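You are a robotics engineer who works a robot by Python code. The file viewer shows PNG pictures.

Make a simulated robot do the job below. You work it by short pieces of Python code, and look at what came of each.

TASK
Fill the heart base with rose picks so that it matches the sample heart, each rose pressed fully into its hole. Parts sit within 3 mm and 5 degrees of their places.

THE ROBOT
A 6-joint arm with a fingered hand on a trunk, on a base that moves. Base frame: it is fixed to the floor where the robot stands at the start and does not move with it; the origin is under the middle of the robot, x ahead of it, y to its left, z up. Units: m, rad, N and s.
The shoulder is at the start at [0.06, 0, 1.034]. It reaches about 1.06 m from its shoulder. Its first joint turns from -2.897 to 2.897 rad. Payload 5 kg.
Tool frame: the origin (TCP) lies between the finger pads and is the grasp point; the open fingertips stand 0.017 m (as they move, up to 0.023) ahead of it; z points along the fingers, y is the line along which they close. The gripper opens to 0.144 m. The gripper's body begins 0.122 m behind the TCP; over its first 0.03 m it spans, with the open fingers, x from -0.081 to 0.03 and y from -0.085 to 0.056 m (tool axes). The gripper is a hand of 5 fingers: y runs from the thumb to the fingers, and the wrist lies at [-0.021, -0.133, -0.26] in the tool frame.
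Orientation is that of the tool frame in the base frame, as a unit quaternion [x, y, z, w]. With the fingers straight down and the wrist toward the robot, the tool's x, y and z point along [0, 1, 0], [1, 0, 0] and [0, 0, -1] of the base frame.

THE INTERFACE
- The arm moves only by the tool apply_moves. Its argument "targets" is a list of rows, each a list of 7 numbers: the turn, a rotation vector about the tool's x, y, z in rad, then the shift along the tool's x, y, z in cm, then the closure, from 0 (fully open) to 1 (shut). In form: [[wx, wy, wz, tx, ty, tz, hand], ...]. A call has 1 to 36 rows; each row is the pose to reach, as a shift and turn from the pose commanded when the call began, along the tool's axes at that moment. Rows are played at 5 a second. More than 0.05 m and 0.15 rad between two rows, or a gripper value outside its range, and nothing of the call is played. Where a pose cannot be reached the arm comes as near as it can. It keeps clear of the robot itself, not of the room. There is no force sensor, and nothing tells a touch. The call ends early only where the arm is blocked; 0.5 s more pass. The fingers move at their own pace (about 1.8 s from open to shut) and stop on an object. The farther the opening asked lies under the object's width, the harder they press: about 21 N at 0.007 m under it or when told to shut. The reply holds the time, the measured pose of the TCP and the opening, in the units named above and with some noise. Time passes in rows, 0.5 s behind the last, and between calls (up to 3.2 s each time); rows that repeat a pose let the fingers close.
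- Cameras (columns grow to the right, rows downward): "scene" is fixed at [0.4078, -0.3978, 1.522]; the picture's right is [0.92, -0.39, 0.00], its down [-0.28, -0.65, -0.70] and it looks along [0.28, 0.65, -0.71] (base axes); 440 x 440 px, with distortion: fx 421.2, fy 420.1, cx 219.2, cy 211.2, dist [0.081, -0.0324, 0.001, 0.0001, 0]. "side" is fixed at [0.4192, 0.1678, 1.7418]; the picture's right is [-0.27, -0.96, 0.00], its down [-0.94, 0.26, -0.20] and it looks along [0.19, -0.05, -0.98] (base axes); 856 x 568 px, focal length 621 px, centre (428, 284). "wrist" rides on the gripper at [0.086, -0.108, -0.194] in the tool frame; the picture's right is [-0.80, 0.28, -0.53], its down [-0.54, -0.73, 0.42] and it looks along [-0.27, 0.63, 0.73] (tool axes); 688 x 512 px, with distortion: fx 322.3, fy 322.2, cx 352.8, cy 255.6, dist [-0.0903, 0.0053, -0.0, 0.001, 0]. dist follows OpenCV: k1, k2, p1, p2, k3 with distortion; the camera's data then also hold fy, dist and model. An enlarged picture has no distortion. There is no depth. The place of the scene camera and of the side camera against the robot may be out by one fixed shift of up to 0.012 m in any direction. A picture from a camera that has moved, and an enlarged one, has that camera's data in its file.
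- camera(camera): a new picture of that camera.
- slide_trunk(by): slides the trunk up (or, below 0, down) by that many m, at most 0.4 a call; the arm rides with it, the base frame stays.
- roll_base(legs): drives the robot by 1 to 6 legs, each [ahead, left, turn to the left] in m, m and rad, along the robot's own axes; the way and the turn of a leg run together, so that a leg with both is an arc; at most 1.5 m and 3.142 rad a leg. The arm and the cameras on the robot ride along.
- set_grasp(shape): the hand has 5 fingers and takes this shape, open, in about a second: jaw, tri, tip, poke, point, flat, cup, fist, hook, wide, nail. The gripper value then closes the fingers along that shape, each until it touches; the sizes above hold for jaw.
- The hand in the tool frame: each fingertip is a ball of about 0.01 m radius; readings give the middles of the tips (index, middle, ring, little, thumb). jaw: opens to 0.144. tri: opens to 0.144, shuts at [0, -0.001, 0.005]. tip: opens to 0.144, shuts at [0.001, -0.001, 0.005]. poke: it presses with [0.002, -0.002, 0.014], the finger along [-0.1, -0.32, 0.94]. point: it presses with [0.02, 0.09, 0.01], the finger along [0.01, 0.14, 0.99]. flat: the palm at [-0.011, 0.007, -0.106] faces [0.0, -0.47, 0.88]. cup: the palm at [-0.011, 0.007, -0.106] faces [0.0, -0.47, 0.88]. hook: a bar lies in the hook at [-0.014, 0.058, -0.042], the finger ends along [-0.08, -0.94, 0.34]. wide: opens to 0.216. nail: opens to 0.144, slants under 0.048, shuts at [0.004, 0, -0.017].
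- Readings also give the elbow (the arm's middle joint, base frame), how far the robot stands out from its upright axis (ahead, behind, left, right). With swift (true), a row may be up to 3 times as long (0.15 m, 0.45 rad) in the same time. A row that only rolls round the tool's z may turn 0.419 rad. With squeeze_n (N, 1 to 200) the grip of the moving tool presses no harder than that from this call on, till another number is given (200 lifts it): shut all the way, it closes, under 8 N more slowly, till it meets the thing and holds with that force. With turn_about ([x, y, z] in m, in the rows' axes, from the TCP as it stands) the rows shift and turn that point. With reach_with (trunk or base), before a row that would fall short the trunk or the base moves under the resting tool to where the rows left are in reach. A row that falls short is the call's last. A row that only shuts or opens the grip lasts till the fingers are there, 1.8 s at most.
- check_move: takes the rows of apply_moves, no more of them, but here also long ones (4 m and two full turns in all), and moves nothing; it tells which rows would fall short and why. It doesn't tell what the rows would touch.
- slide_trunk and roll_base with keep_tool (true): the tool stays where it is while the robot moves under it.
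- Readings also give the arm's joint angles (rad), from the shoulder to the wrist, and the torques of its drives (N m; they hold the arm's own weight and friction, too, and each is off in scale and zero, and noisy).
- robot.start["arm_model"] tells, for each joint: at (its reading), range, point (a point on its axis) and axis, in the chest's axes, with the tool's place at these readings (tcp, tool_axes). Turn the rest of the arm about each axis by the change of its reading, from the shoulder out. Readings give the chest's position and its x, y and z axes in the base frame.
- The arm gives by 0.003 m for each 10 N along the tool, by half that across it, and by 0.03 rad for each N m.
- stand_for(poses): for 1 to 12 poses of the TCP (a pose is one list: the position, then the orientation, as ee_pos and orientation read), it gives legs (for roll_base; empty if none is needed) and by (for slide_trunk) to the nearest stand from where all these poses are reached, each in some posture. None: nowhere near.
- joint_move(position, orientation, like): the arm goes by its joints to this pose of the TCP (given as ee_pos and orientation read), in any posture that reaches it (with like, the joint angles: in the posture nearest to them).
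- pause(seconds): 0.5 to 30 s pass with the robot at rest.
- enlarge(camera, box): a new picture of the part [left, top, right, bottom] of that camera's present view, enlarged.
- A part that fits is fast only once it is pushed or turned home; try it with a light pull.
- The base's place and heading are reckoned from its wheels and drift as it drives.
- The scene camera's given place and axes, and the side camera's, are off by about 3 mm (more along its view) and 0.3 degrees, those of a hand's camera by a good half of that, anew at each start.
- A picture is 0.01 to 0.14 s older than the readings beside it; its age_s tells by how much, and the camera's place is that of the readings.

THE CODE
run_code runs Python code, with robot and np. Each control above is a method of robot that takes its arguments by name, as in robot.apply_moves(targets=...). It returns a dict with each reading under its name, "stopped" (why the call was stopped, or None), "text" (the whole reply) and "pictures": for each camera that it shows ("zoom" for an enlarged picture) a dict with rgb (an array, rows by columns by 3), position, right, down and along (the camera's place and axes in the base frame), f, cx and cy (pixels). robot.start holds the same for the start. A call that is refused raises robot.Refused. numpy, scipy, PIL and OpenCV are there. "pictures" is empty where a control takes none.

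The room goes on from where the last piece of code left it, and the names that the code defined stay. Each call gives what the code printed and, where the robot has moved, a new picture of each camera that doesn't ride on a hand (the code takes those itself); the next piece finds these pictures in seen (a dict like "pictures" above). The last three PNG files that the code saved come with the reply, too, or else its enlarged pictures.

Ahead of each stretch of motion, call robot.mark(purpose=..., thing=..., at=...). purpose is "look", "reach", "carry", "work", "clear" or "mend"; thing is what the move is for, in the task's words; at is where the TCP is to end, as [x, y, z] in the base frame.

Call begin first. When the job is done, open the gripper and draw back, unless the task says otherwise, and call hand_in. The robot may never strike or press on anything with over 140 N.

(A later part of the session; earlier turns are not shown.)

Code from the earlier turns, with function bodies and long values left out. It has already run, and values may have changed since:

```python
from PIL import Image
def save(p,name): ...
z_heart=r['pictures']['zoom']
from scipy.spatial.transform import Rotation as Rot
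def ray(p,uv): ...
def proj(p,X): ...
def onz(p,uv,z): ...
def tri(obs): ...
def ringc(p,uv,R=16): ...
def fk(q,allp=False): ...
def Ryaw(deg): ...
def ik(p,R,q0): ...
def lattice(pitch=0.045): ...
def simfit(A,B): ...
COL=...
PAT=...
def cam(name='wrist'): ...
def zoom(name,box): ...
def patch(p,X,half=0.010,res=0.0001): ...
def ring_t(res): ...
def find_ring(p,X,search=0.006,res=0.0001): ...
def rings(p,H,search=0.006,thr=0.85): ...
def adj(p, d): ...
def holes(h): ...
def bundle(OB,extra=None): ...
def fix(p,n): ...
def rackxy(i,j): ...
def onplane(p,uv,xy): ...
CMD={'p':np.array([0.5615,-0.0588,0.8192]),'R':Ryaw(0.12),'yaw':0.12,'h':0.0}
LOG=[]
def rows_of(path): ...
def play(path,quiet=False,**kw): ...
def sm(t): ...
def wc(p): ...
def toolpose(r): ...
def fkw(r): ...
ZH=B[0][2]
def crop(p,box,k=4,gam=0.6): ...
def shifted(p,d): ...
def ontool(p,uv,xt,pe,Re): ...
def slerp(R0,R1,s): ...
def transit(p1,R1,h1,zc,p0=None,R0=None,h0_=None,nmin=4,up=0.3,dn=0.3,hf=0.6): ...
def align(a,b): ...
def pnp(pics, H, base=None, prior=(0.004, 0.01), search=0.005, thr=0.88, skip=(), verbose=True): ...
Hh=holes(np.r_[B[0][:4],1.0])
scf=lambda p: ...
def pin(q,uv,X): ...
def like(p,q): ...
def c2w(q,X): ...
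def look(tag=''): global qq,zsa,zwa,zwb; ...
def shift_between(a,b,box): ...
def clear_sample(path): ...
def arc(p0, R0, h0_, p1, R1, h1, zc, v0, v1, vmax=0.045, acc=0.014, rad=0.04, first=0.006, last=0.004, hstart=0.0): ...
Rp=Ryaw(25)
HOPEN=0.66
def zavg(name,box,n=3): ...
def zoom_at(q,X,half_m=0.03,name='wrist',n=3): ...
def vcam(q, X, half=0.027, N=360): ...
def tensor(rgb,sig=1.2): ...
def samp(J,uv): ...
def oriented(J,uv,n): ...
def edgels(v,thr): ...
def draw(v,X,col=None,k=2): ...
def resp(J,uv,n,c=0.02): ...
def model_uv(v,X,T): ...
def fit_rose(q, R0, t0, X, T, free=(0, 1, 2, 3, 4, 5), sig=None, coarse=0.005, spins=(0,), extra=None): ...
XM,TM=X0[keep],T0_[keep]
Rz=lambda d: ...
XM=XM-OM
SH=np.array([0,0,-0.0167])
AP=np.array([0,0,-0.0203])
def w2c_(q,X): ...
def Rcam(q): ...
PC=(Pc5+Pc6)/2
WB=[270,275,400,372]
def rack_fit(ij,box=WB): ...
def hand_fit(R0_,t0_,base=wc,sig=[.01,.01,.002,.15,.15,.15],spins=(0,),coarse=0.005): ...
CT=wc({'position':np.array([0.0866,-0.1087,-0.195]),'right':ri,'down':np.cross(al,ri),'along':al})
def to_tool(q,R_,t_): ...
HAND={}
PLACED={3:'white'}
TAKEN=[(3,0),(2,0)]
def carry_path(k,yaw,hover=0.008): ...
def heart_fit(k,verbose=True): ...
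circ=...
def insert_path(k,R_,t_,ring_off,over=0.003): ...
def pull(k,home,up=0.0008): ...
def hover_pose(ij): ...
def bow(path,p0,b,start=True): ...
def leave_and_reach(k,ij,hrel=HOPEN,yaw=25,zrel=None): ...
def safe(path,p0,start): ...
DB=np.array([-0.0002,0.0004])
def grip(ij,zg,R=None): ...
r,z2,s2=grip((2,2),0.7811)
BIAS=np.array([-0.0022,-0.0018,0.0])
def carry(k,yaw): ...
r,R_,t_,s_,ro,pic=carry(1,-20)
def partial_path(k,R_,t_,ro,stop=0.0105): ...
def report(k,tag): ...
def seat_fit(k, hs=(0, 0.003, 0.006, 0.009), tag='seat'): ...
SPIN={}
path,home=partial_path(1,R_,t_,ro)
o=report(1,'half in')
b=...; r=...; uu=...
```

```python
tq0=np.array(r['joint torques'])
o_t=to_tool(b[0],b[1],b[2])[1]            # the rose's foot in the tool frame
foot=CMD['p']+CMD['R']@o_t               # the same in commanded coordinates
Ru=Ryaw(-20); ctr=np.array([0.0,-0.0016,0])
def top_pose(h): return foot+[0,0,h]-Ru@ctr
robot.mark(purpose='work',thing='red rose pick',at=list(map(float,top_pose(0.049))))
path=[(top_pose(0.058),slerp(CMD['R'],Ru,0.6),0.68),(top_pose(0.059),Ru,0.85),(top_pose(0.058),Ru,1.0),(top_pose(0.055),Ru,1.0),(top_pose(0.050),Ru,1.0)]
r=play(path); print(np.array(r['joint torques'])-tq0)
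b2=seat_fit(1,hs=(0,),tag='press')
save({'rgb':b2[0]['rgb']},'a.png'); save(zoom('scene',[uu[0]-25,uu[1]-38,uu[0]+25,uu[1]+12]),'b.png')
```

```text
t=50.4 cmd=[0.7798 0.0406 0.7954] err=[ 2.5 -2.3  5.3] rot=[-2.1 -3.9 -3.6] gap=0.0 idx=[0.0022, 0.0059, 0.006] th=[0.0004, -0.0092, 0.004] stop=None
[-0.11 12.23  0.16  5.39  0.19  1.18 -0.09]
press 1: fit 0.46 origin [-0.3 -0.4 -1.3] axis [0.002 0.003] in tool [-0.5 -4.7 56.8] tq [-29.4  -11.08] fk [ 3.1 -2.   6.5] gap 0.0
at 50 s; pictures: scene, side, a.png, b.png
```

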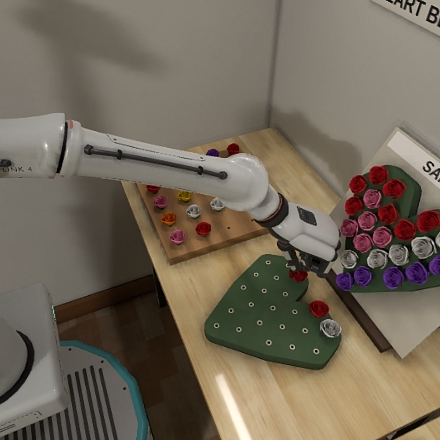

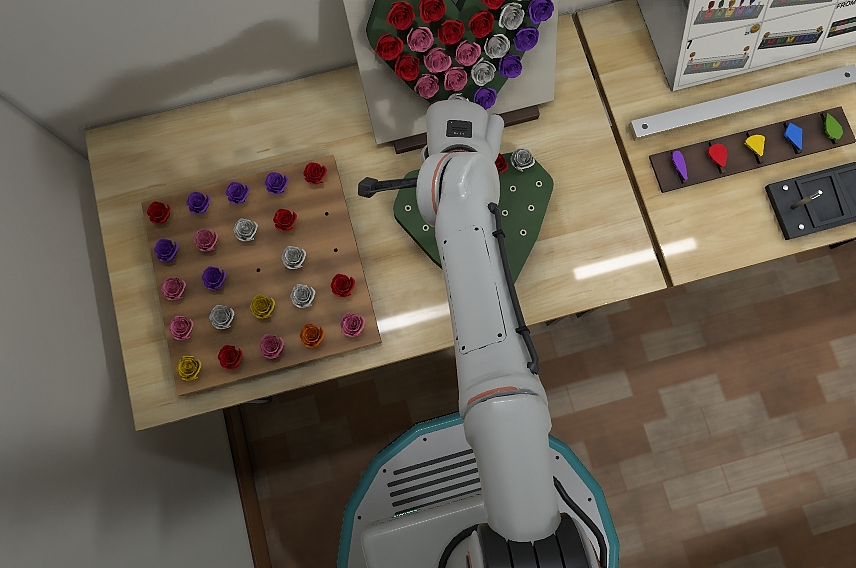

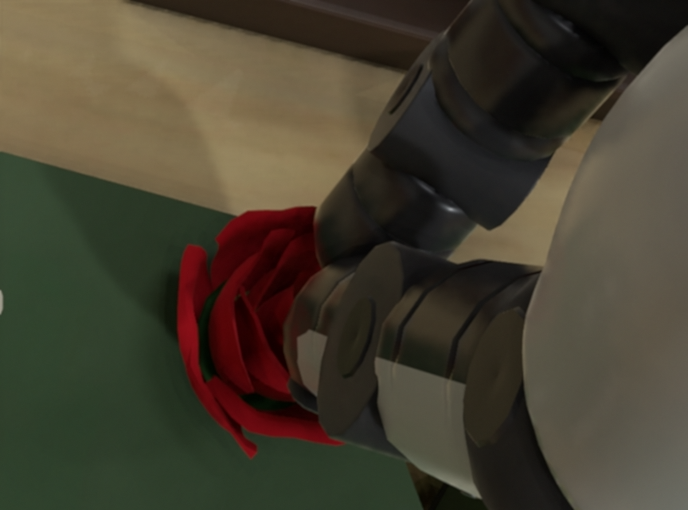

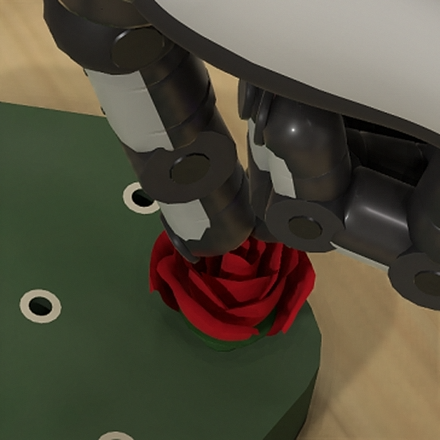

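```python
def reach_from_top(k,ij,yaw=25):
    p0=CMD['p'].copy(); R0=CMD['R']; PLACED[k]=PAT[k]
    path=safe(arc(p0,R0,CMD['h'],hover_pose(ij),Ryaw(yaw),HOPEN,0.822,0.008,0.004,vmax=0.044,first=0.009),p0,True)
    # the fingers open in one go once they are off the rose
    path=[(p,R,CMD['h'] if i<2 else HOPEN) for i,(p,R,h) in enumerate(path)]
    robot.mark(purpose='reach',thing=COL[ij[0]][ij[1]]+' rose pick',at=list(map(float,np.r_[path[-1][0][:2],0.78])))
    return play(path)
r=reach_from_top(1,(1,0))
import glob,os
fs=sorted(glob.glob('*_zoom.png'),key=os.path.getmtime)
sq=[f for f in fs if Image.open(f).size==(440,440)][-2:]; print(sq)
za=zavg('scene',[uu[0]-25,uu[1]-38,uu[0]+25,uu[1]+12])
A0={'rgb':np.asarray(Image.open(sq[0]).convert('RGB'))}; A1={'rgb':np.asarray(Image.open(sq[1]).convert('RGB'))}; A2={'rgb':za['rgb'].astype(np.uint8)}
print('rose',shift_between(A0,A2,(165,255,320,335)),'ring',shift_between(A0,A2,(15,280,70,330)), 'under load',shift_between(A0,A1,(165,285,320,335)))
Image.fromarray(np.hstack([crop(a,(130,190,340,370),2,0.7) for a in (A0,A1,A2)])).save('a.png')
```

```text
Traceback (most recent call last):
  File "code49", line 9, in <module>
    r=reach_from_top(1,(1,0))
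  File "code49", line 8, in reach_from_top
    return play(path)
  File "code16", line 11, in play
    r=robot.apply_moves(targets=rows_of(path),**kw)
Refused: row 5 steps farther than a row can; nothing moved
at 50 s; pictures: scene, side
```

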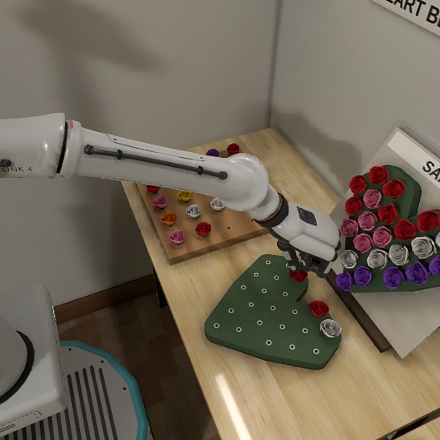

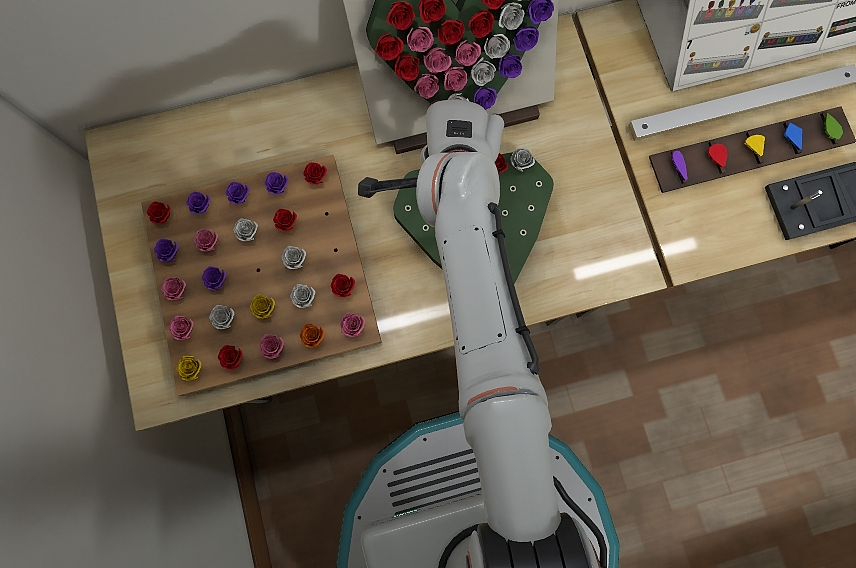

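```python
arc0=arc
def arc(p0,R0,h0_,p1,R1,h1,zc,v0,v1,vmax=0.044,**kw):
    while True:
        path=arc0(p0,R0,h0_,p1,R1,h1,zc,v0,v1,vmax=vmax,**kw)
        Rs=[R0]+[R for _,R,_ in path]
        if max(Rot.from_matrix(b@a.T).magnitude() for a,b in zip(Rs,Rs[1:]))<0.145: return path
        vmax*=0.95
r=reach_from_top(1,(1,0))
import glob,os
fs=sorted(glob.glob('*_zoom.png'),key=os.path.getmtime)
sq=[f for f in fs if Image.open(f).size==(440,440)][-2:]; print(sq)
za=zavg('scene',[uu[0]-25,uu[1]-38,uu[0]+25,uu[1]+12])
A0={'rgb':np.asarray(Image.open(sq[0]).convert('RGB'))}; A1={'rgb':np.asarray(Image.open(sq[1]).convert('RGB'))}; A2={'rgb':za['rgb'].astype(np.uint8)}
print('rose',shift_between(A0,A2,(165,255,320,335)),'ring',shift_between(A0,A2,(15,280,70,330)), 'under load',shift_between(A0,A1,(165,285,320,335)))
Image.fromarray(np.hstack([crop(a,(130,190,340,370),2,0.7) for a in (A0,A1,A2)])).save('a.png')
```

```text
t=53.0 cmd=[0.6425 0.2437 0.807 ] err=[ 1.2  1.1 -0.1] rot=[-7.8  2.6 -1.6] gap=0.0487 idx=[0.0005, 0.0333, 0.0057] th=[-0.0001, -0.0367, 0.0037] stop=None
[]
Traceback (most recent call last):
  File "code50", line 14, in <module>
    A0={'rgb':np.asarray(Image.open(sq[0]).convert('RGB'))}; A1={'rgb':np.asarray(Image.open(sq[1]).convert('RGB'))}; A2={'rgb':za['rgb'].astype(np.uint8)}
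                                    ~~^^^
IndexError: list index out of range
at 53 s; pictures: scene, side, 305_zoom.png, 306_zoom.png, 307_zoom.png
```

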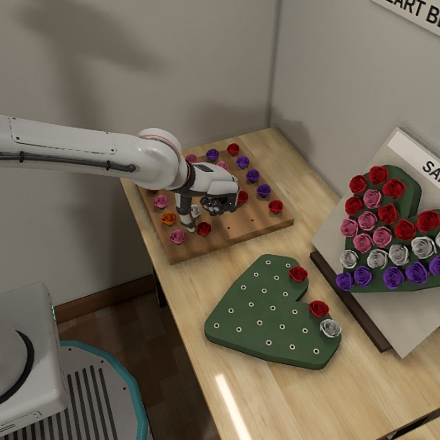

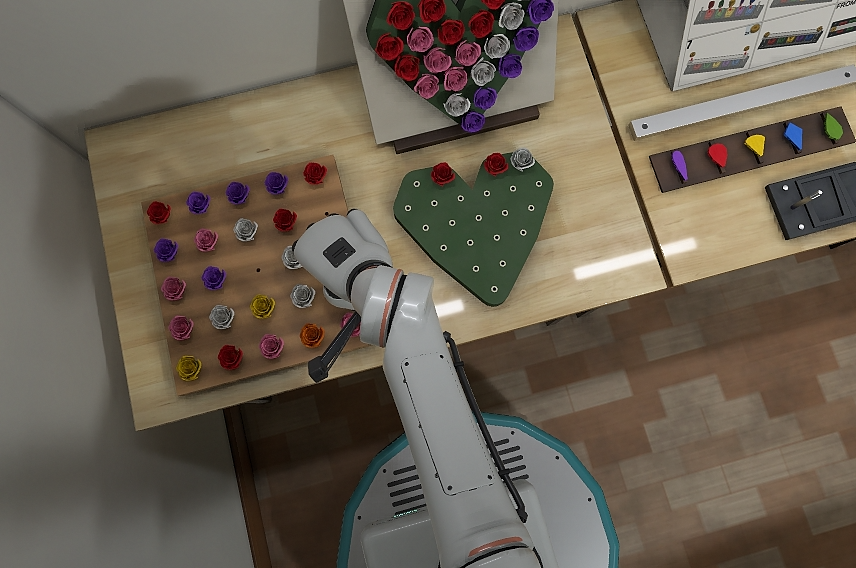

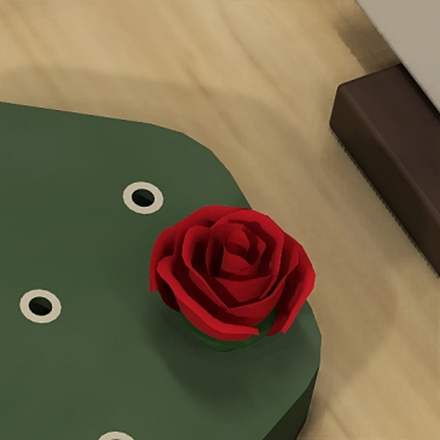

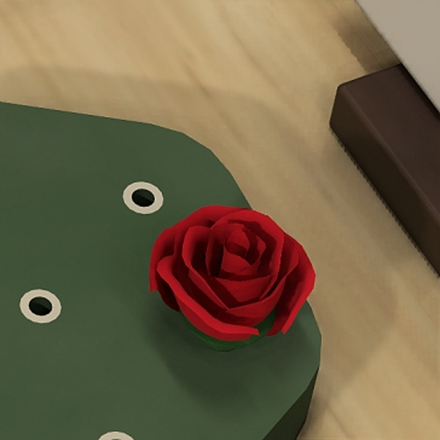

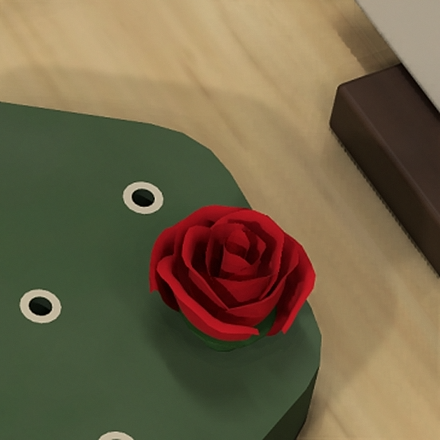

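```python
sdf=lambda p:fix(p,'side')
def fixed_cams(Hq=None):
    sk=tuple(PLACED)
    d1=pnp([zavg('side',[380,135,570,315],2)],Hh,sdf,skip=sk,verbose=False); d2=pnp([zavg('scene',[200,245,350,395],2)],Hh,scf,skip=sk,verbose=False)
    return (lambda p:adj(sdf(p),d1)),(lambda p:adj(scf(p),d2))
def stereo(X,R0_,bs,bc,spins=np.radians([-6,-3,0,3,6]),show=None):
    out=[]; c0=np.array([0,0,0.027])
    for name,base in [('side',bs),('scene',bc)]:
        q=base(robot.start['pictures'][name]); z_=base(zoom_at(q,X+[0,0,0.02],0.04 if name=='side' else 0.05,name,3))
        R_,t_,s_,v_=fit_rose(z_,R0_,X,XM,TM,free=(0,1,5),coarse=0.003,spins=spins)
        out.append((z_,proj(z_,t_+c0)[0],s_.mean(),t_,R_))
        if show is not None: show.append(draw(v_,XM[::4]@R_.T+t_,k=1)[50:350,50:350])
    Y,e=tri([(o[0],o[1]) for o in out])
    return Y-c0-X,e[0],[o[2] for o in out],[(o[3]-X)[:2] for o in out]
bs,bc=fixed_cams(); sh=[]
for k in [3,2,1]:
    d_,e,s_,xy_=stereo(Hh[k],Rz(-45),bs,bc,show=sh); print(k,(d_*1000).round(2),round(e*1000,2),np.round(s_,2),(np.array(xy_)*1000).round(2).tolist())
Image.fromarray(np.vstack([np.hstack(sh[0::2]),np.hstack(sh[1::2])])).save('a.png')
```

```text
3 [-0.08 -0.23 -1.27] 0.11 [0.72 0.61] [[-0.63, 0.13], [-0.55, -0.78]]
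2 [-0.12 -0.25 -1.22] 0.11 [0.73 0.59] [[-0.66, 0.05], [-0.58, -0.85]]
1 [-0.05 -0.28 -1.32] 0.17 [0.73 0.57] [[-0.7, -0.07], [-0.5, -1.09]]
at 53 s; pictures: a.png
```

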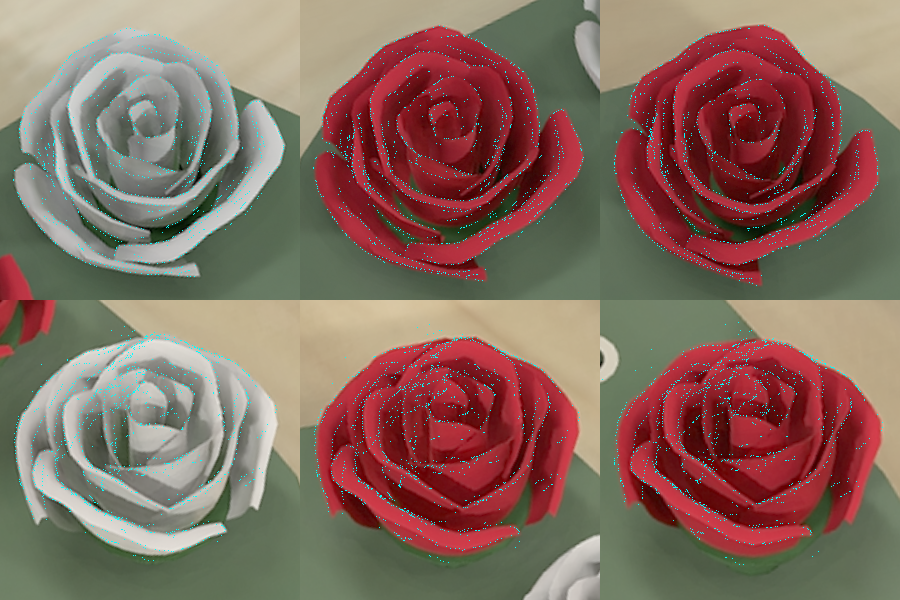

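```python
def grip(ij,zg,db=None,split=False):
    R=CMD['R']
    z_,R_,t_,s_,v_=rack_fit(ij); assert s_>0.5,s_
    dp=t_+[0,0,0.024]-c2w(z_,PC); assert np.hypot(*dp[:2])<0.006,dp
    p0=CMD['p'].copy(); xy=p0[:2]+dp[:2]+(DB if db is None else db)
    path=[(np.r_[xy,p0[2]+(zg-p0[2])*f],R,HOPEN) for f in [0.3,0.72,1.0]]
    if split:
        r=play(path,quiet=True); z1,R1,t1,s1,v1=rack_fit(ij); print('before closing, foot in tool',(to_tool(z1,R1,t1)[1]*1000).round(1),'tips',r['fingertips'][0],r['fingertips'][4])
        path=[]
    else: path+=path[-1:]
    r=play(path+[(np.r_[xy,zg],R,1.0)],quiet=True)
    z2,R2,t2,s2,v2=hand_fit(np.eye(3),t_,coarse=0.004)
    HAND['R'],HAND['t']=to_tool(z2,R2,t2); TAKEN.append(ij)
    print(f'grip {ij}: hover off',(dp[:2]*1000).round(1),f'fit {s_:.2f}/{s2:.2f} gap {r["finger_gap"]} foot in tool',(HAND['t']*1000).round(1),'axis',HAND['R'][:2,2].round(3),'tips',r['fingertips'][0],r['fingertips'][4])
    return r,z2,s2
r,z2,s2=grip((1,0),0.7837,split=True)
save({'rgb':z2['rgb']},'a.png')
```

```text
before closing, foot in tool [-0.2  0.5 39. ] tips [0.0005, 0.0333, 0.0057] [-0.0001, -0.0367, 0.0037]
grip (1, 0): hover off [-1.  -0.8] fit 0.76/0.48 gap 0.0337 foot in tool [-1.3 -4.7 39.2] axis [ 0.022 -0.003] tips [-0.0005, 0.0248, 0.0049] [0.0003, -0.0269, 0.0026]
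at 55 s; pictures: scene, side, a.png
```

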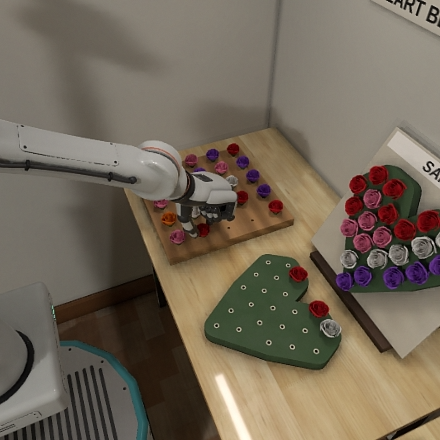

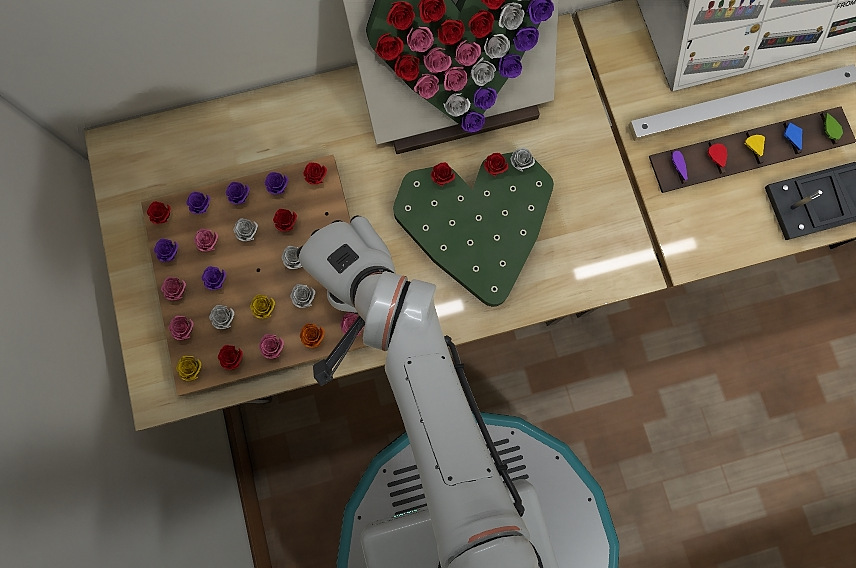

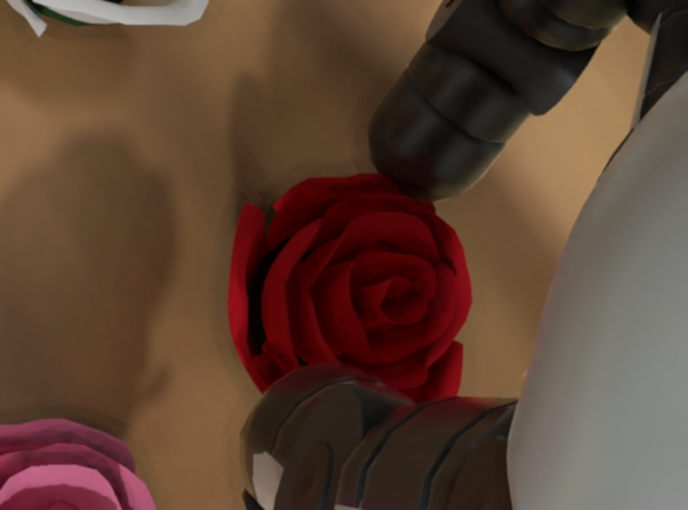

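```python
def robust_fit(z_,R0_,t0_,Rw,sig=[.01,.01,.002,.15,.15,.15],coarse=0.004,good=0.60):
    best=None; c0=np.array([0,0,0.024])
    for tx,ty in [(0,0),(0,-.07),(0,-.13),(0,.07),(.06,-.04),(-.06,-.04)]:
        Ri=align(np.array([0,0,1.]),np.array([0,0,1.])+Rw@np.array([tx,ty,0]))@R0_
        R_,t_,s_,v_=fit_rose(z_,Ri,t0_,XM,TM,sig=sig,coarse=coarse)
        if best is None or s_.mean()>best[2]: best=(R_,t_,s_.mean(),v_)
        if best[2]>good: break
    R_,t_,s_,v_=fit_rose(z_,best[0],best[1],XM,TM,sig=sig,coarse=0.0003)
    return (R_,t_,s_.mean(),v_) if s_.mean()>best[2]-0.005 else best
def hand_fit(R0_,t0_,base=wc,sig=[.01,.01,.002,.15,.15,.15],spins=(0,),coarse=0.005):
    z_=base(zavg('wrist',WB,2))
    return (z_,)+robust_fit(z_,R0_,t0_,CMD['R'],sig,coarse)
q=wc(cam()); z2,R2,t2,s2,v2=hand_fit(np.eye(3),c2w(q,w2c_(CT,np.array([-0.0002,0,0.039]))))
HAND['R'],HAND['t']=to_tool(z2,R2,t2); print(s2,HAND['t']*1000,HAND['R'][:,2])
for nm,X in [('index',(0,0.0243,0.0058)),('thumb',(0,-0.027,0.0037))]:
    print(nm,HAND['R'].T@(np.array(X)-HAND['t'])*1000)
uu=proj(fix(seen['scene'],'scene'),CMD['p'])[0]; zg=zavg('scene',[uu[0]-22,uu[1]-22,uu[0]+22,uu[1]+22])
Image.fromarray(np.hstack([draw(v2,XM[::3]@R2.T+t2,k=1),crop(zg,(20,20,420,420),1,0.5)])).save('a.png')
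```

```text
0.569863230905969 [-0.1797 -0.7963 38.9085] [-0.0274 -0.1566 -0.9873]
index [27.4041 12.1768 28.7539]
thumb [-19.3344  -6.5124  38.8617]
at 55 s; pictures: a.png
```

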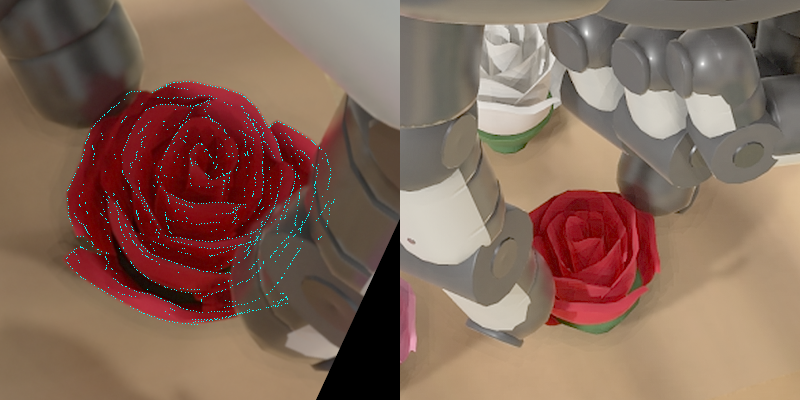

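```python
robot.mark(purpose='mend',thing='red rose pick',at=list(map(float,CMD['p']-[0,0,0.0055])))
TAKEN.pop()
r=play([(CMD['p'],Rp,HOPEN)],quiet=True)
z_=wc(zavg('wrist',WB,2)); R_,t_,s_,v_=robust_fit(z_,np.eye(3),c2w(z_,w2c_(CT,np.array([-0.0002,0,0.039]))),Rp)
Rq,tq=to_tool(z_,R_,t_); print('free rose',s_,tq*1000,Rq[:,2])
FOOT=np.array([0.0003,-0.0022,0.0335])
if s_>0.58 and np.hypot(*Rq[:2,2])<0.04:
    p1=CMD['p']+Rp@(tq-FOOT)
    r=play([(p1,Rp,HOPEN)],quiet=True)
    z1,R1,t1,s1,v1=rack_fit((1,0)); print('before closing, foot in tool',(to_tool(z1,R1,t1)[1]*1000).round(1),'tips',r['fingertips'][0],r['fingertips'][4],CMD['p'])
    r=play([(p1,Rp,1.0)],quiet=True)
    z2,R2,t2,s2,v2=hand_fit(np.eye(3),t1,coarse=0.004)
    HAND['R'],HAND['t']=to_tool(z2,R2,t2); TAKEN.append((1,0))
    print(f'fit {s2:.2f} gap {r["finger_gap"]} foot in tool',(HAND['t']*1000).round(1),'axis',HAND['R'][:2,2].round(3),'tips',r['fingertips'][0],r['fingertips'][4])
    save({'rgb':z2['rgb']},'a.png')
else: save({'rgb':z_['rgb']},'a.png')
```

```text
free rose 0.6846473354248828 [-0.3328 -0.5735 39.4187] [-0.0061 -0.0006 -1.    ]
before closing, foot in tool [ 0.9 -2.7 32.7] tips [0.0, 0.0351, 0.0057] [-0.0001, -0.0354, 0.0042] [0.643  0.2434 0.7778]
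fit 0.67 gap 0.0333 foot in tool [ 0.4 -2.9 32.2] axis [ 0.021 -0.048] tips [-0.0005, 0.0253, 0.0063] [-0.0002, -0.0294, 0.0036]
at 59 s; pictures: scene, side, a.png
```

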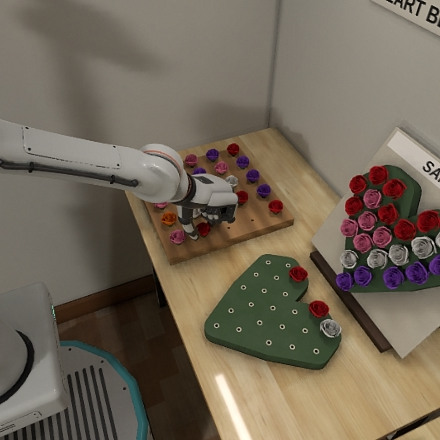

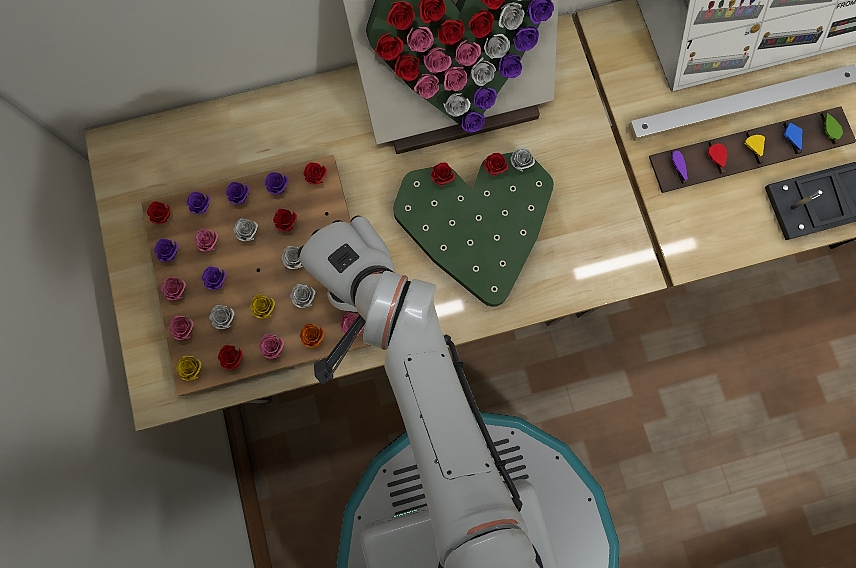

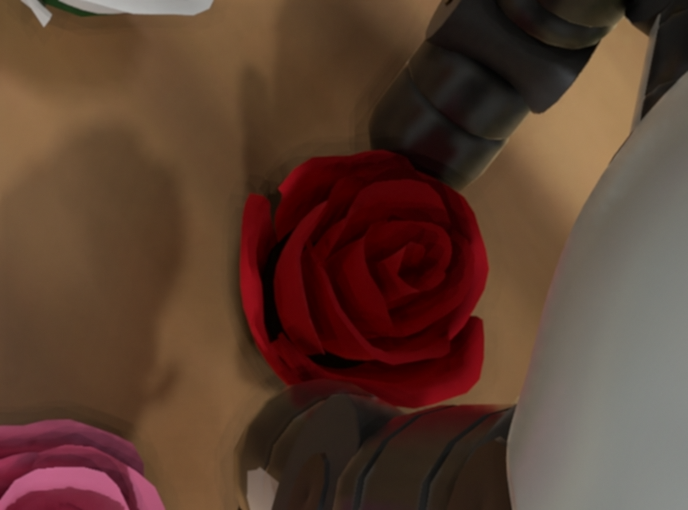

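```python
def place_direct(k,R_,t_,ro):
    global tq0
    path,home=insert_path(k,R_,t_,ro,over=0.0035)
    SPIN[k]=align(R_[:,2],np.array([0,0,1.]))@R_
    tq0=np.array(LOG[-1][1]['joint torques'])
    robot.mark(purpose='work',thing=PAT[k]+' rose pick',at=list(map(float,path[-2][0])))
    r=play(path,quiet=True); o=report(k,'pressed'); e=o[2]-Hh[k]
    assert e[2]<0.0012 and np.hypot(*e[:2])<0.0015,'not home'
    slip=(to_tool(o[0],o[1],o[2])[1]-HAND['t'])[2]
    r=play([(np.r_[CMD['p'][:2],home+0.0012],CMD['R'],1.0),(np.r_[CMD['p'][:2],home+0.002],CMD['R'],1.0)],quiet=True); o2=report(k,'pulled')
    print('   torque change',(np.array(r['joint torques'])-tq0)[[1,3]].round(1))
    return home,(o2[2]-o[2])[2],o2
BIAS=np.array([-0.0012,-0.0018,-0.0003])
r,R_,t_,s_,ro,pic=carry(0,-20)
e=t_+R_@AP-Hh[0]
if s_>0.55 and np.hypot(*e[:2])<0.004:
    home,rise,o=place_direct(0,R_,t_,ro); print('rise',rise)
    pic=np.hstack([pic,draw(o[4],XM[::6]@o[1].T+o[2],k=1)])
Image.fromarray(pic).save('a.png')
```

```text
hover 0: fit 0.64 apex [ 0.3 -0.1  7.1] axis [-0.004  0.01 ] moved in hand [-0.1 -0.2  0.1] ring 0.88 [-0.1   0.05] gap 0.0328
pressed 0: fit 0.65 origin [-0.3 -0.6 -1.1] axis [-0.002  0.011] in tool [ 0.1 -3.2 31.8] tq [-36.68 -14.61] fk [ 0.  -2.1  1.2] gap 0.0328
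pulled 0: fit 0.65 origin [-0.2 -0.7 -1.3] axis [-0.003  0.011] in tool [ 0.4 -2.8 32.4] tq [-43.69 -17.79] fk [-1.4  0.  -0.8] gap 0.0323
   torque change [-4.3 -1.5]
rise -0.0001632240604459989
at 64 s; pictures: scene, side, a.png
```

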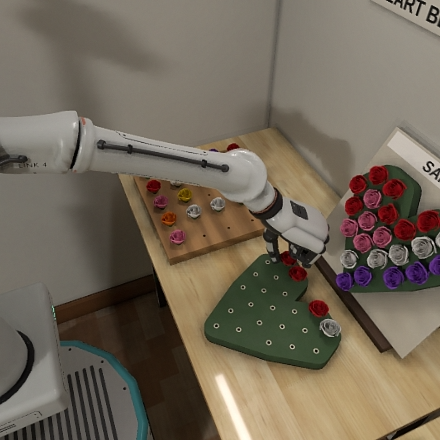

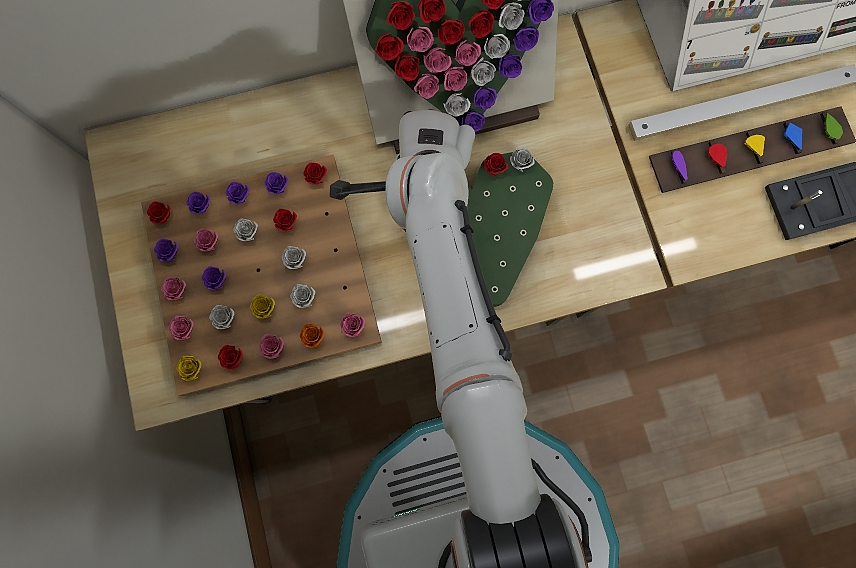

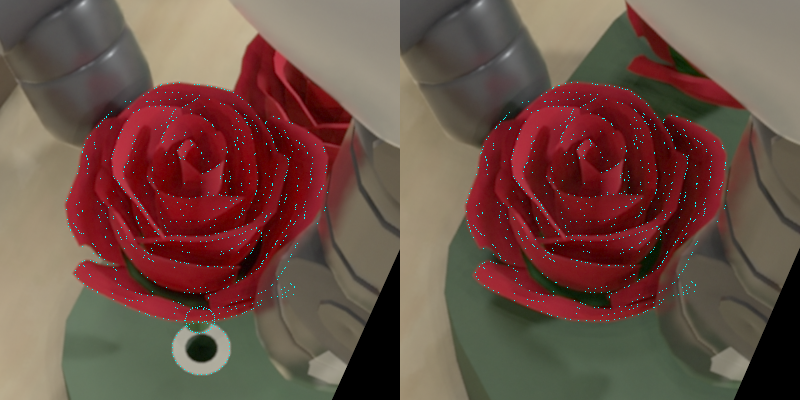

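```python
ZG=0.7785; ZHOV=0.7845; FOOT=np.array([0.0002,-0.0035,0.0335]); HB=np.array([-0.0008,0.0006,0])
def hover_pose(ij): return np.r_[rackxy(*ij)-(Rp@FOOT)[:2],ZHOV]+HB
def to_rack(ij,p0,R0,h,v0,first=0.006):
    path=safe(arc(p0,R0,h,hover_pose(ij),Rp,HOPEN,0.826,v0,0.020,first=first,rad=0.035),p0,True)
    out=[]
    for p,R,_ in path:
        away=np.linalg.norm((p-p0)[:2])>0.015 and p[2]>0.812 or (out and out[-1][2]==HOPEN)
        out.append((p,R,HOPEN if away else h))
    return out
def leave_and_reach(k,ij,hrel,zrel):
    p0=CMD['p'].copy(); R0=CMD['R']; p0[2]=zrel
    path=to_rack(ij,p0,R0,hrel,0.026)
    robot.mark(purpose='clear',thing=PAT[k]+' rose pick',at=list(map(float,p0+[0,0,0.03])))
    r=play([(p0,R0,hrel)],quiet=True); PLACED[k]=PAT[k]
    assert r['finger_gap']>0.0355,r['finger_gap']
    robot.mark(purpose='reach',thing=COL[ij[0]][ij[1]]+' rose pick',at=list(map(float,np.r_[path[-1][0][:2],ZG])))
    return play(path,quiet=True)
def reach_from_top(k,ij):
    p0=CMD['p'].copy(); PLACED[k]=PAT[k]
    path=to_rack(ij,p0,CMD['R'],CMD['h'],0.008,first=0.009)
    robot.mark(purpose='reach',thing=COL[ij[0]][ij[1]]+' rose pick',at=list(map(float,np.r_[path[-1][0][:2],ZG])))
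    return play(path,quiet=True)
def grip(ij,zg=None):
    zg=ZG if zg is None else zg
    z_,R_,t_,s_,v_=rack_fit(ij); assert s_>0.55,s_
    tq=to_tool(z_,R_,t_)[1]; dp=Rp@(tq-FOOT); assert np.hypot(*dp[:2])<0.005,dp
    xy=CMD['p'][:2]+0.85*dp[:2]
    r=play([(np.r_[xy,zg+0.002],Rp,HOPEN),(np.r_[xy,zg],Rp,HOPEN),(np.r_[xy,zg],Rp,1.0)],quiet=True)
    z2,R2,t2,s2,v2=hand_fit(np.eye(3),t_,coarse=0.004)
    HAND['R'],HAND['t']=to_tool(z2,R2,t2); TAKEN.append(ij)
    print(f'grip {ij}: off',(dp*1000).round(1),f'fit {s_:.2f}/{s2:.2f} gap {r["finger_gap"]} foot in tool',(HAND['t']*1000).round(1),'axis',HAND['R'][:2,2].round(3),'tips',r['fingertips'][0],r['fingertips'][4])
    ok=s2>0.56 and np.hypot(*HAND['R'][:2,2])<0.11 and 0.031<r['finger_gap']<0.037
    return ok,draw(v2,XM[::6]@R2.T+t2,k=1)
def depth_check(ks):
    bs,bc=fixed_cams()
    for k in ks:
        d_,e,s_,xy_=stereo(Hh[k],SPIN.get(k,Rz(-45)),bs,bc,spins=np.radians([-3,0,3])); print('stereo',k,(d_*1000).round(2),round(e*1000,2),np.round(s_,2))
r=leave_and_reach(0,(2,3),0.70,home+0.0003)
depth_check([0])
ok,pic=grip((2,3)); Image.fromarray(pic).save('a.png'); print(ok)
```

```text
stereo 0 [-0.14 -0.34 -1.05] 0.14 [0.73 0.55]
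grip (2, 3): off [-0.5  0.5 -4.5] fit 0.74/0.69 gap 0.0321 foot in tool [ 0.9 -4.7 32.1] axis [0.002 0.027] tips [0.0008, 0.0256, 0.0068] [0.0007, -0.0294, 0.0044]
True
at 72 s; pictures: scene, side, a.png
```

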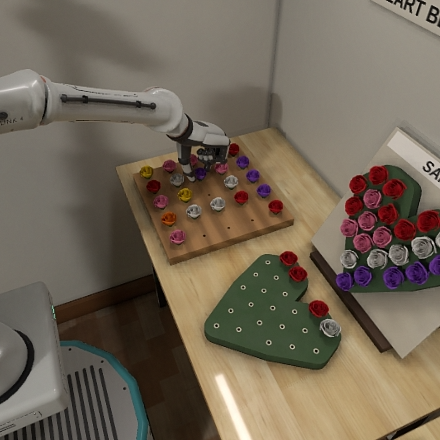

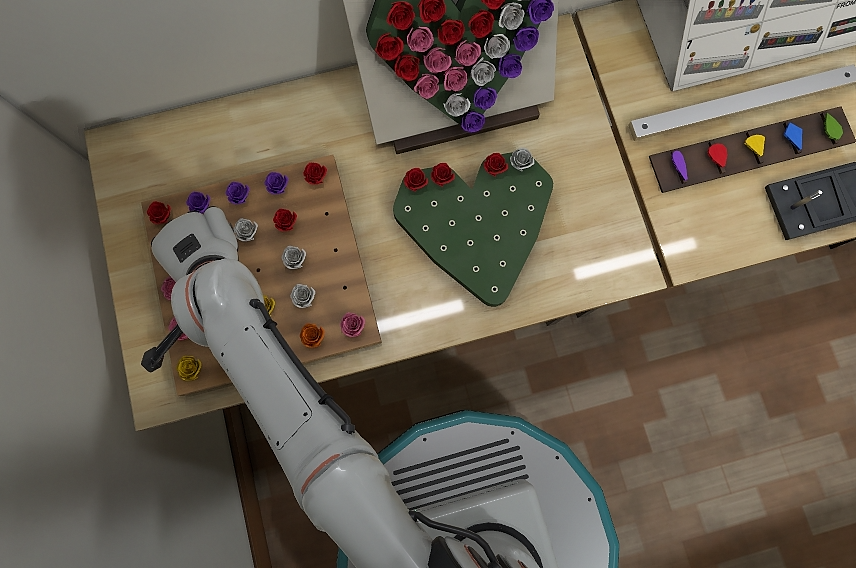

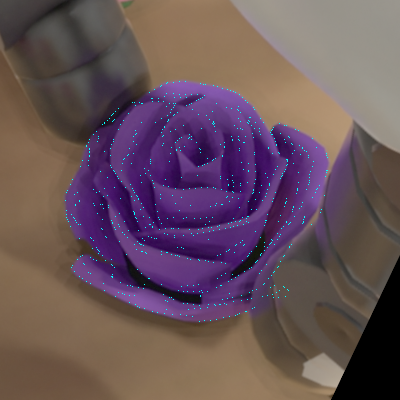

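```python
H0=Hh.copy()
d_side0=pnp([z_heart],H0,sdf,verbose=False); side0=lambda p:adj(sdf(p),d_side0)
def update_heart():
    global Hh
    z_=side0(zavg('side',[380,135,570,315],2)); o=rings(z_,Hh,0.005,0.9); idx=[i for i in o if i not in PLACED]
    if len(idx)<3: print('heart: too few holes seen'); return
    Y=onz(z_,[o[i] for i in idx],ZH); a=H0[idx,0]+1j*H0[idx,1]; b=Y[:,0]+1j*Y[:,1]
    s=np.vdot(a-a.mean(),b-b.mean()); s/=abs(s); c=b.mean()+s*(H0[:,0]+1j*H0[:,1]-a.mean())
    Hh=np.c_[c.real,c.imag,H0[:,2]]
    print('heart moved',((Hh-H0).mean(0)[:2]*1000).round(1),'turned',np.degrees(np.angle(s)).round(2),'n',len(idx))
update_heart()
def do_direct(k,yaw):
    global BIAS
    r,R_,t_,s_,ro,pic=carry(k,yaw); e=t_+R_@AP-Hh[k]
    Image.fromarray(pic).save('a.png')
    assert s_>0.55 and np.hypot(*e[:2])<0.0045 and e[2]>0.004
    BIAS=BIAS+0.5*(e-[0,0,0.008])
    home,rise,o=place_direct(k,R_,t_,ro)
    Image.fromarray(np.hstack([pic,draw(o[4],XM[::6]@o[1].T+o[2],k=1)])).save('a.png')
    assert rise<0.0007,rise
    return home
home=do_direct(9,-25)
```

```text
heart moved [-0.5  0.8] turned 0.31 n 18
hover 9: fit 0.66 apex [-1.3 -2.   8.2] axis [0.004 0.007] moved in hand [-0.3  0.4  0.5] ring 0.98 [0.05 0.13] gap 0.0319
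pressed 9: fit 0.66 origin [-0.3  0.5 -0. ] axis [0.015 0.016] in tool [-0.5 -4.7 31. ] tq [-34.67 -13.85] fk [-0.9 -1.8  1.5] gap 0.0337
pulled 9: fit 0.66 origin [-0.3  0.4 -0.1] axis [0.013 0.015] in tool [-0.7 -4.3 32.1] tq [-40.88 -17.33] fk [-1.5 -1.1 -3.6] gap 0.0335
   torque change [-3.9 -0.9]
at 79 s; pictures: scene, side, a.png
```

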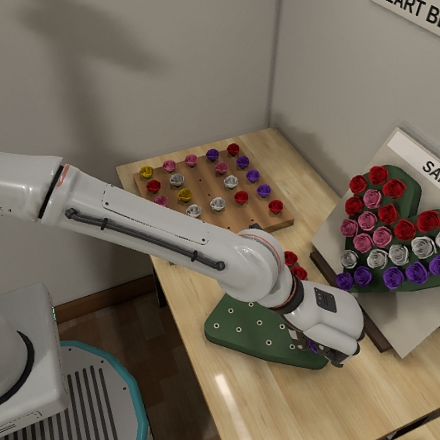

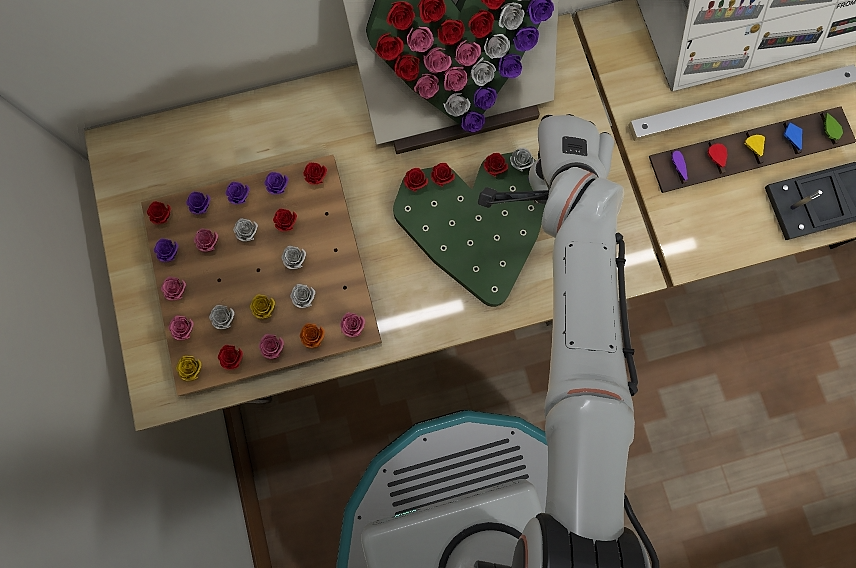

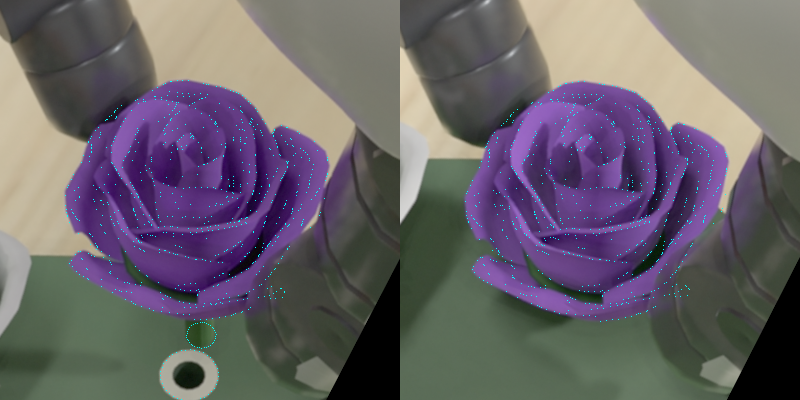

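```python
r=leave_and_reach(9,(2,1),0.70,home+0.0003)
update_heart(); depth_check([9])
ok,pic=grip((2,1),0.7798); Image.fromarray(pic).save('a.png'); assert ok
YAWH=-4.2
def half_in(k,yaw,stop=0.0115):
    global BIAS,tq0
    r,R_,t_,s_,ro,pic=carry(k,yaw); e=t_+R_@AP-Hh[k]
    Image.fromarray(pic).save('a.png')
    assert s_>0.55 and np.hypot(*e[:2])<0.0045 and e[2]>0.004
    BIAS=BIAS+0.5*(e-[0,0,0.008]); tq0=np.array(r['joint torques']); tips0=np.array(r['fingertips'])[[0,4]]
    path,home=partial_path(k,R_,t_,ro,stop)
    r=play(path,quiet=True); o=report(k,'half in'); SPIN[k]=align(o[1][:,2],np.array([0,0,1.]))@o[1]
    print('   torque change',(np.array(r['joint torques'])-tq0)[[1,3]].round(1),'slip',((to_tool(o[0],o[1],o[2])[1]-HAND['t'])*1000).round(1))
    Image.fromarray(np.hstack([pic,draw(o[4],XM[::6]@o[1].T+o[2],k=1)])).save('a.png')
    e=o[2]-Hh[k]; assert abs(e[2]-stop)<0.002 and np.hypot(*e[:2])<0.0015
    return o
o=half_in(8,YAWH)
save({'rgb':o[0]['rgb']},'b.png')
```

```text
Traceback (most recent call last):
  File "code58", line 2, in <module>
    r=leave_and_reach(9,(2,1),0.70,home+0.0003)
  File "code56", line 16, in leave_and_reach
    assert r['finger_gap']>0.0355,r['finger_gap']
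           ^^^^^^^^^^^^^^^^^^^^^^
AssertionError: 0.035
at 79 s; pictures: scene, side
```

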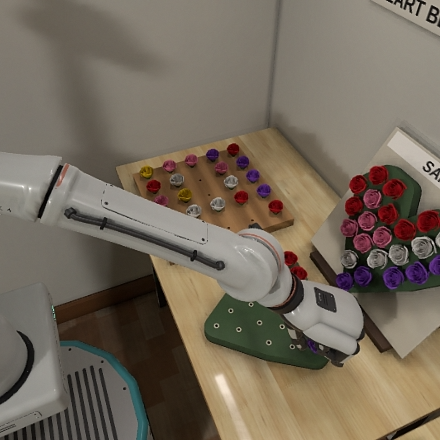

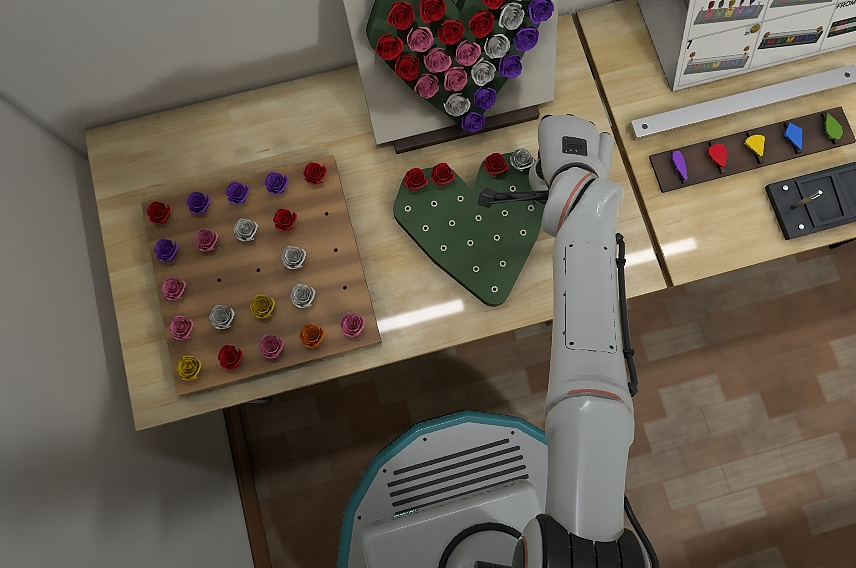

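```python
print([ (c['h'],rr['time_s'],rr['finger_gap']) for c,rr in LOG[-12:]])
z_=zavg('wrist',WB,1); save(z_,'a.png')
```

```text
[(0.66, 57.6, 0.0501), (1.0, 59.1, 0.0333), (1.0, 62.0, 0.0328), (1.0, 63.4, 0.0328), (1.0, 64.2, 0.0323), (0.7, 65.6, 0.044), (0.66, 69.5, 0.0476), (1.0, 71.7, 0.0321), (1.0, 76.5, 0.0319), (1.0, 78.0, 0.0337), (1.0, 78.6, 0.0335), (0.7, 79.2, 0.035)]
at 79 s; pictures: a.png
```

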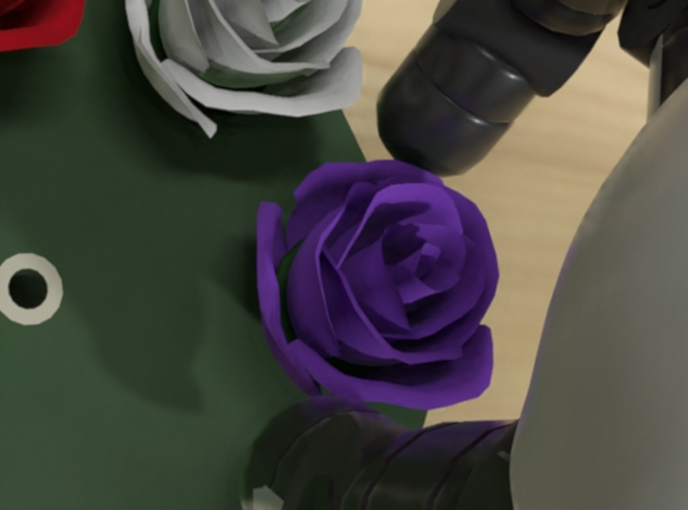

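```python
def leave_and_reach(k,ij,hrel,zrel,released=False):
    p0=CMD['p'].copy(); R0=CMD['R']; p0[2]=zrel
    path=to_rack(ij,p0,R0,hrel,0.026)
    if not released:
        robot.mark(purpose='clear',thing=PAT[k]+' rose pick',at=list(map(float,p0+[0,0,0.03])))
        r=play([(p0,R0,1.0),(p0,R0,hrel)],quiet=True); PLACED[k]=PAT[k]
        assert r['finger_gap']>0.0355,r['finger_gap']
    robot.mark(purpose='reach',thing=COL[ij[0]][ij[1]]+' rose pick',at=list(map(float,np.r_[path[-1][0][:2],ZG])))
    return play(path,quiet=True)
YAWH=-4.2
def half_in(k,yaw,stop=0.0115):
    global BIAS,tq0
    r,R_,t_,s_,ro,pic=carry(k,yaw); e=t_+R_@AP-Hh[k]
    Image.fromarray(pic).save('a.png')
    assert s_>0.55 and np.hypot(*e[:2])<0.0045 and e[2]>0.004
    BIAS=BIAS+0.5*(e-[0,0,0.008]); tq0=np.array(r['joint torques']); tips0=np.array(r['fingertips'])[[0,4]]
    path,home=partial_path(k,R_,t_,ro,stop)
    r=play(path,quiet=True); o=report(k,'half in'); SPIN[k]=align(o[1][:,2],np.array([0,0,1.]))@o[1]
    print('   torque change',(np.array(r['joint torques'])-tq0)[[1,3]].round(1),'slip',((to_tool(o[0],o[1],o[2])[1]-HAND['t'])*1000).round(1))
    Image.fromarray(np.hstack([pic,draw(o[4],XM[::6]@o[1].T+o[2],k=1)])).save('a.png')
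    e=o[2]-Hh[k]; assert abs(e[2]-stop)<0.002 and np.hypot(*e[:2])<0.0015
    return o
r=leave_and_reach(9,(2,1),0.70,home+0.0003,released=True)
update_heart(); depth_check([9])
ok,pic=grip((2,1),0.7798); Image.fromarray(pic).save('a.png'); assert ok
o=half_in(8,YAWH)
save({'rgb':o[0]['rgb']},'b.png')
```

```text
heart moved [-0.5  0.8] turned 0.31 n 17
stereo 9 [-0.15 -0.18 -1.08] 0.05 [0.73 0.62]
grip (2, 1): off [-0.9  1.  -4.9] fit 0.70/0.67 gap 0.0384 foot in tool [ 0.6 -4.4 32.9] axis [-0.003 -0.01 ] tips [0.0013, 0.0258, 0.0052] [0.0002, -0.0287, 0.0039]
Traceback (most recent call last):
  File "code60", line 26, in <module>
    ok,pic=grip((2,1),0.7798); Image.fromarray(pic).save('a.png'); assert ok
                                                                          ^^
AssertionError
at 85 s; pictures: scene, side, a.png
```

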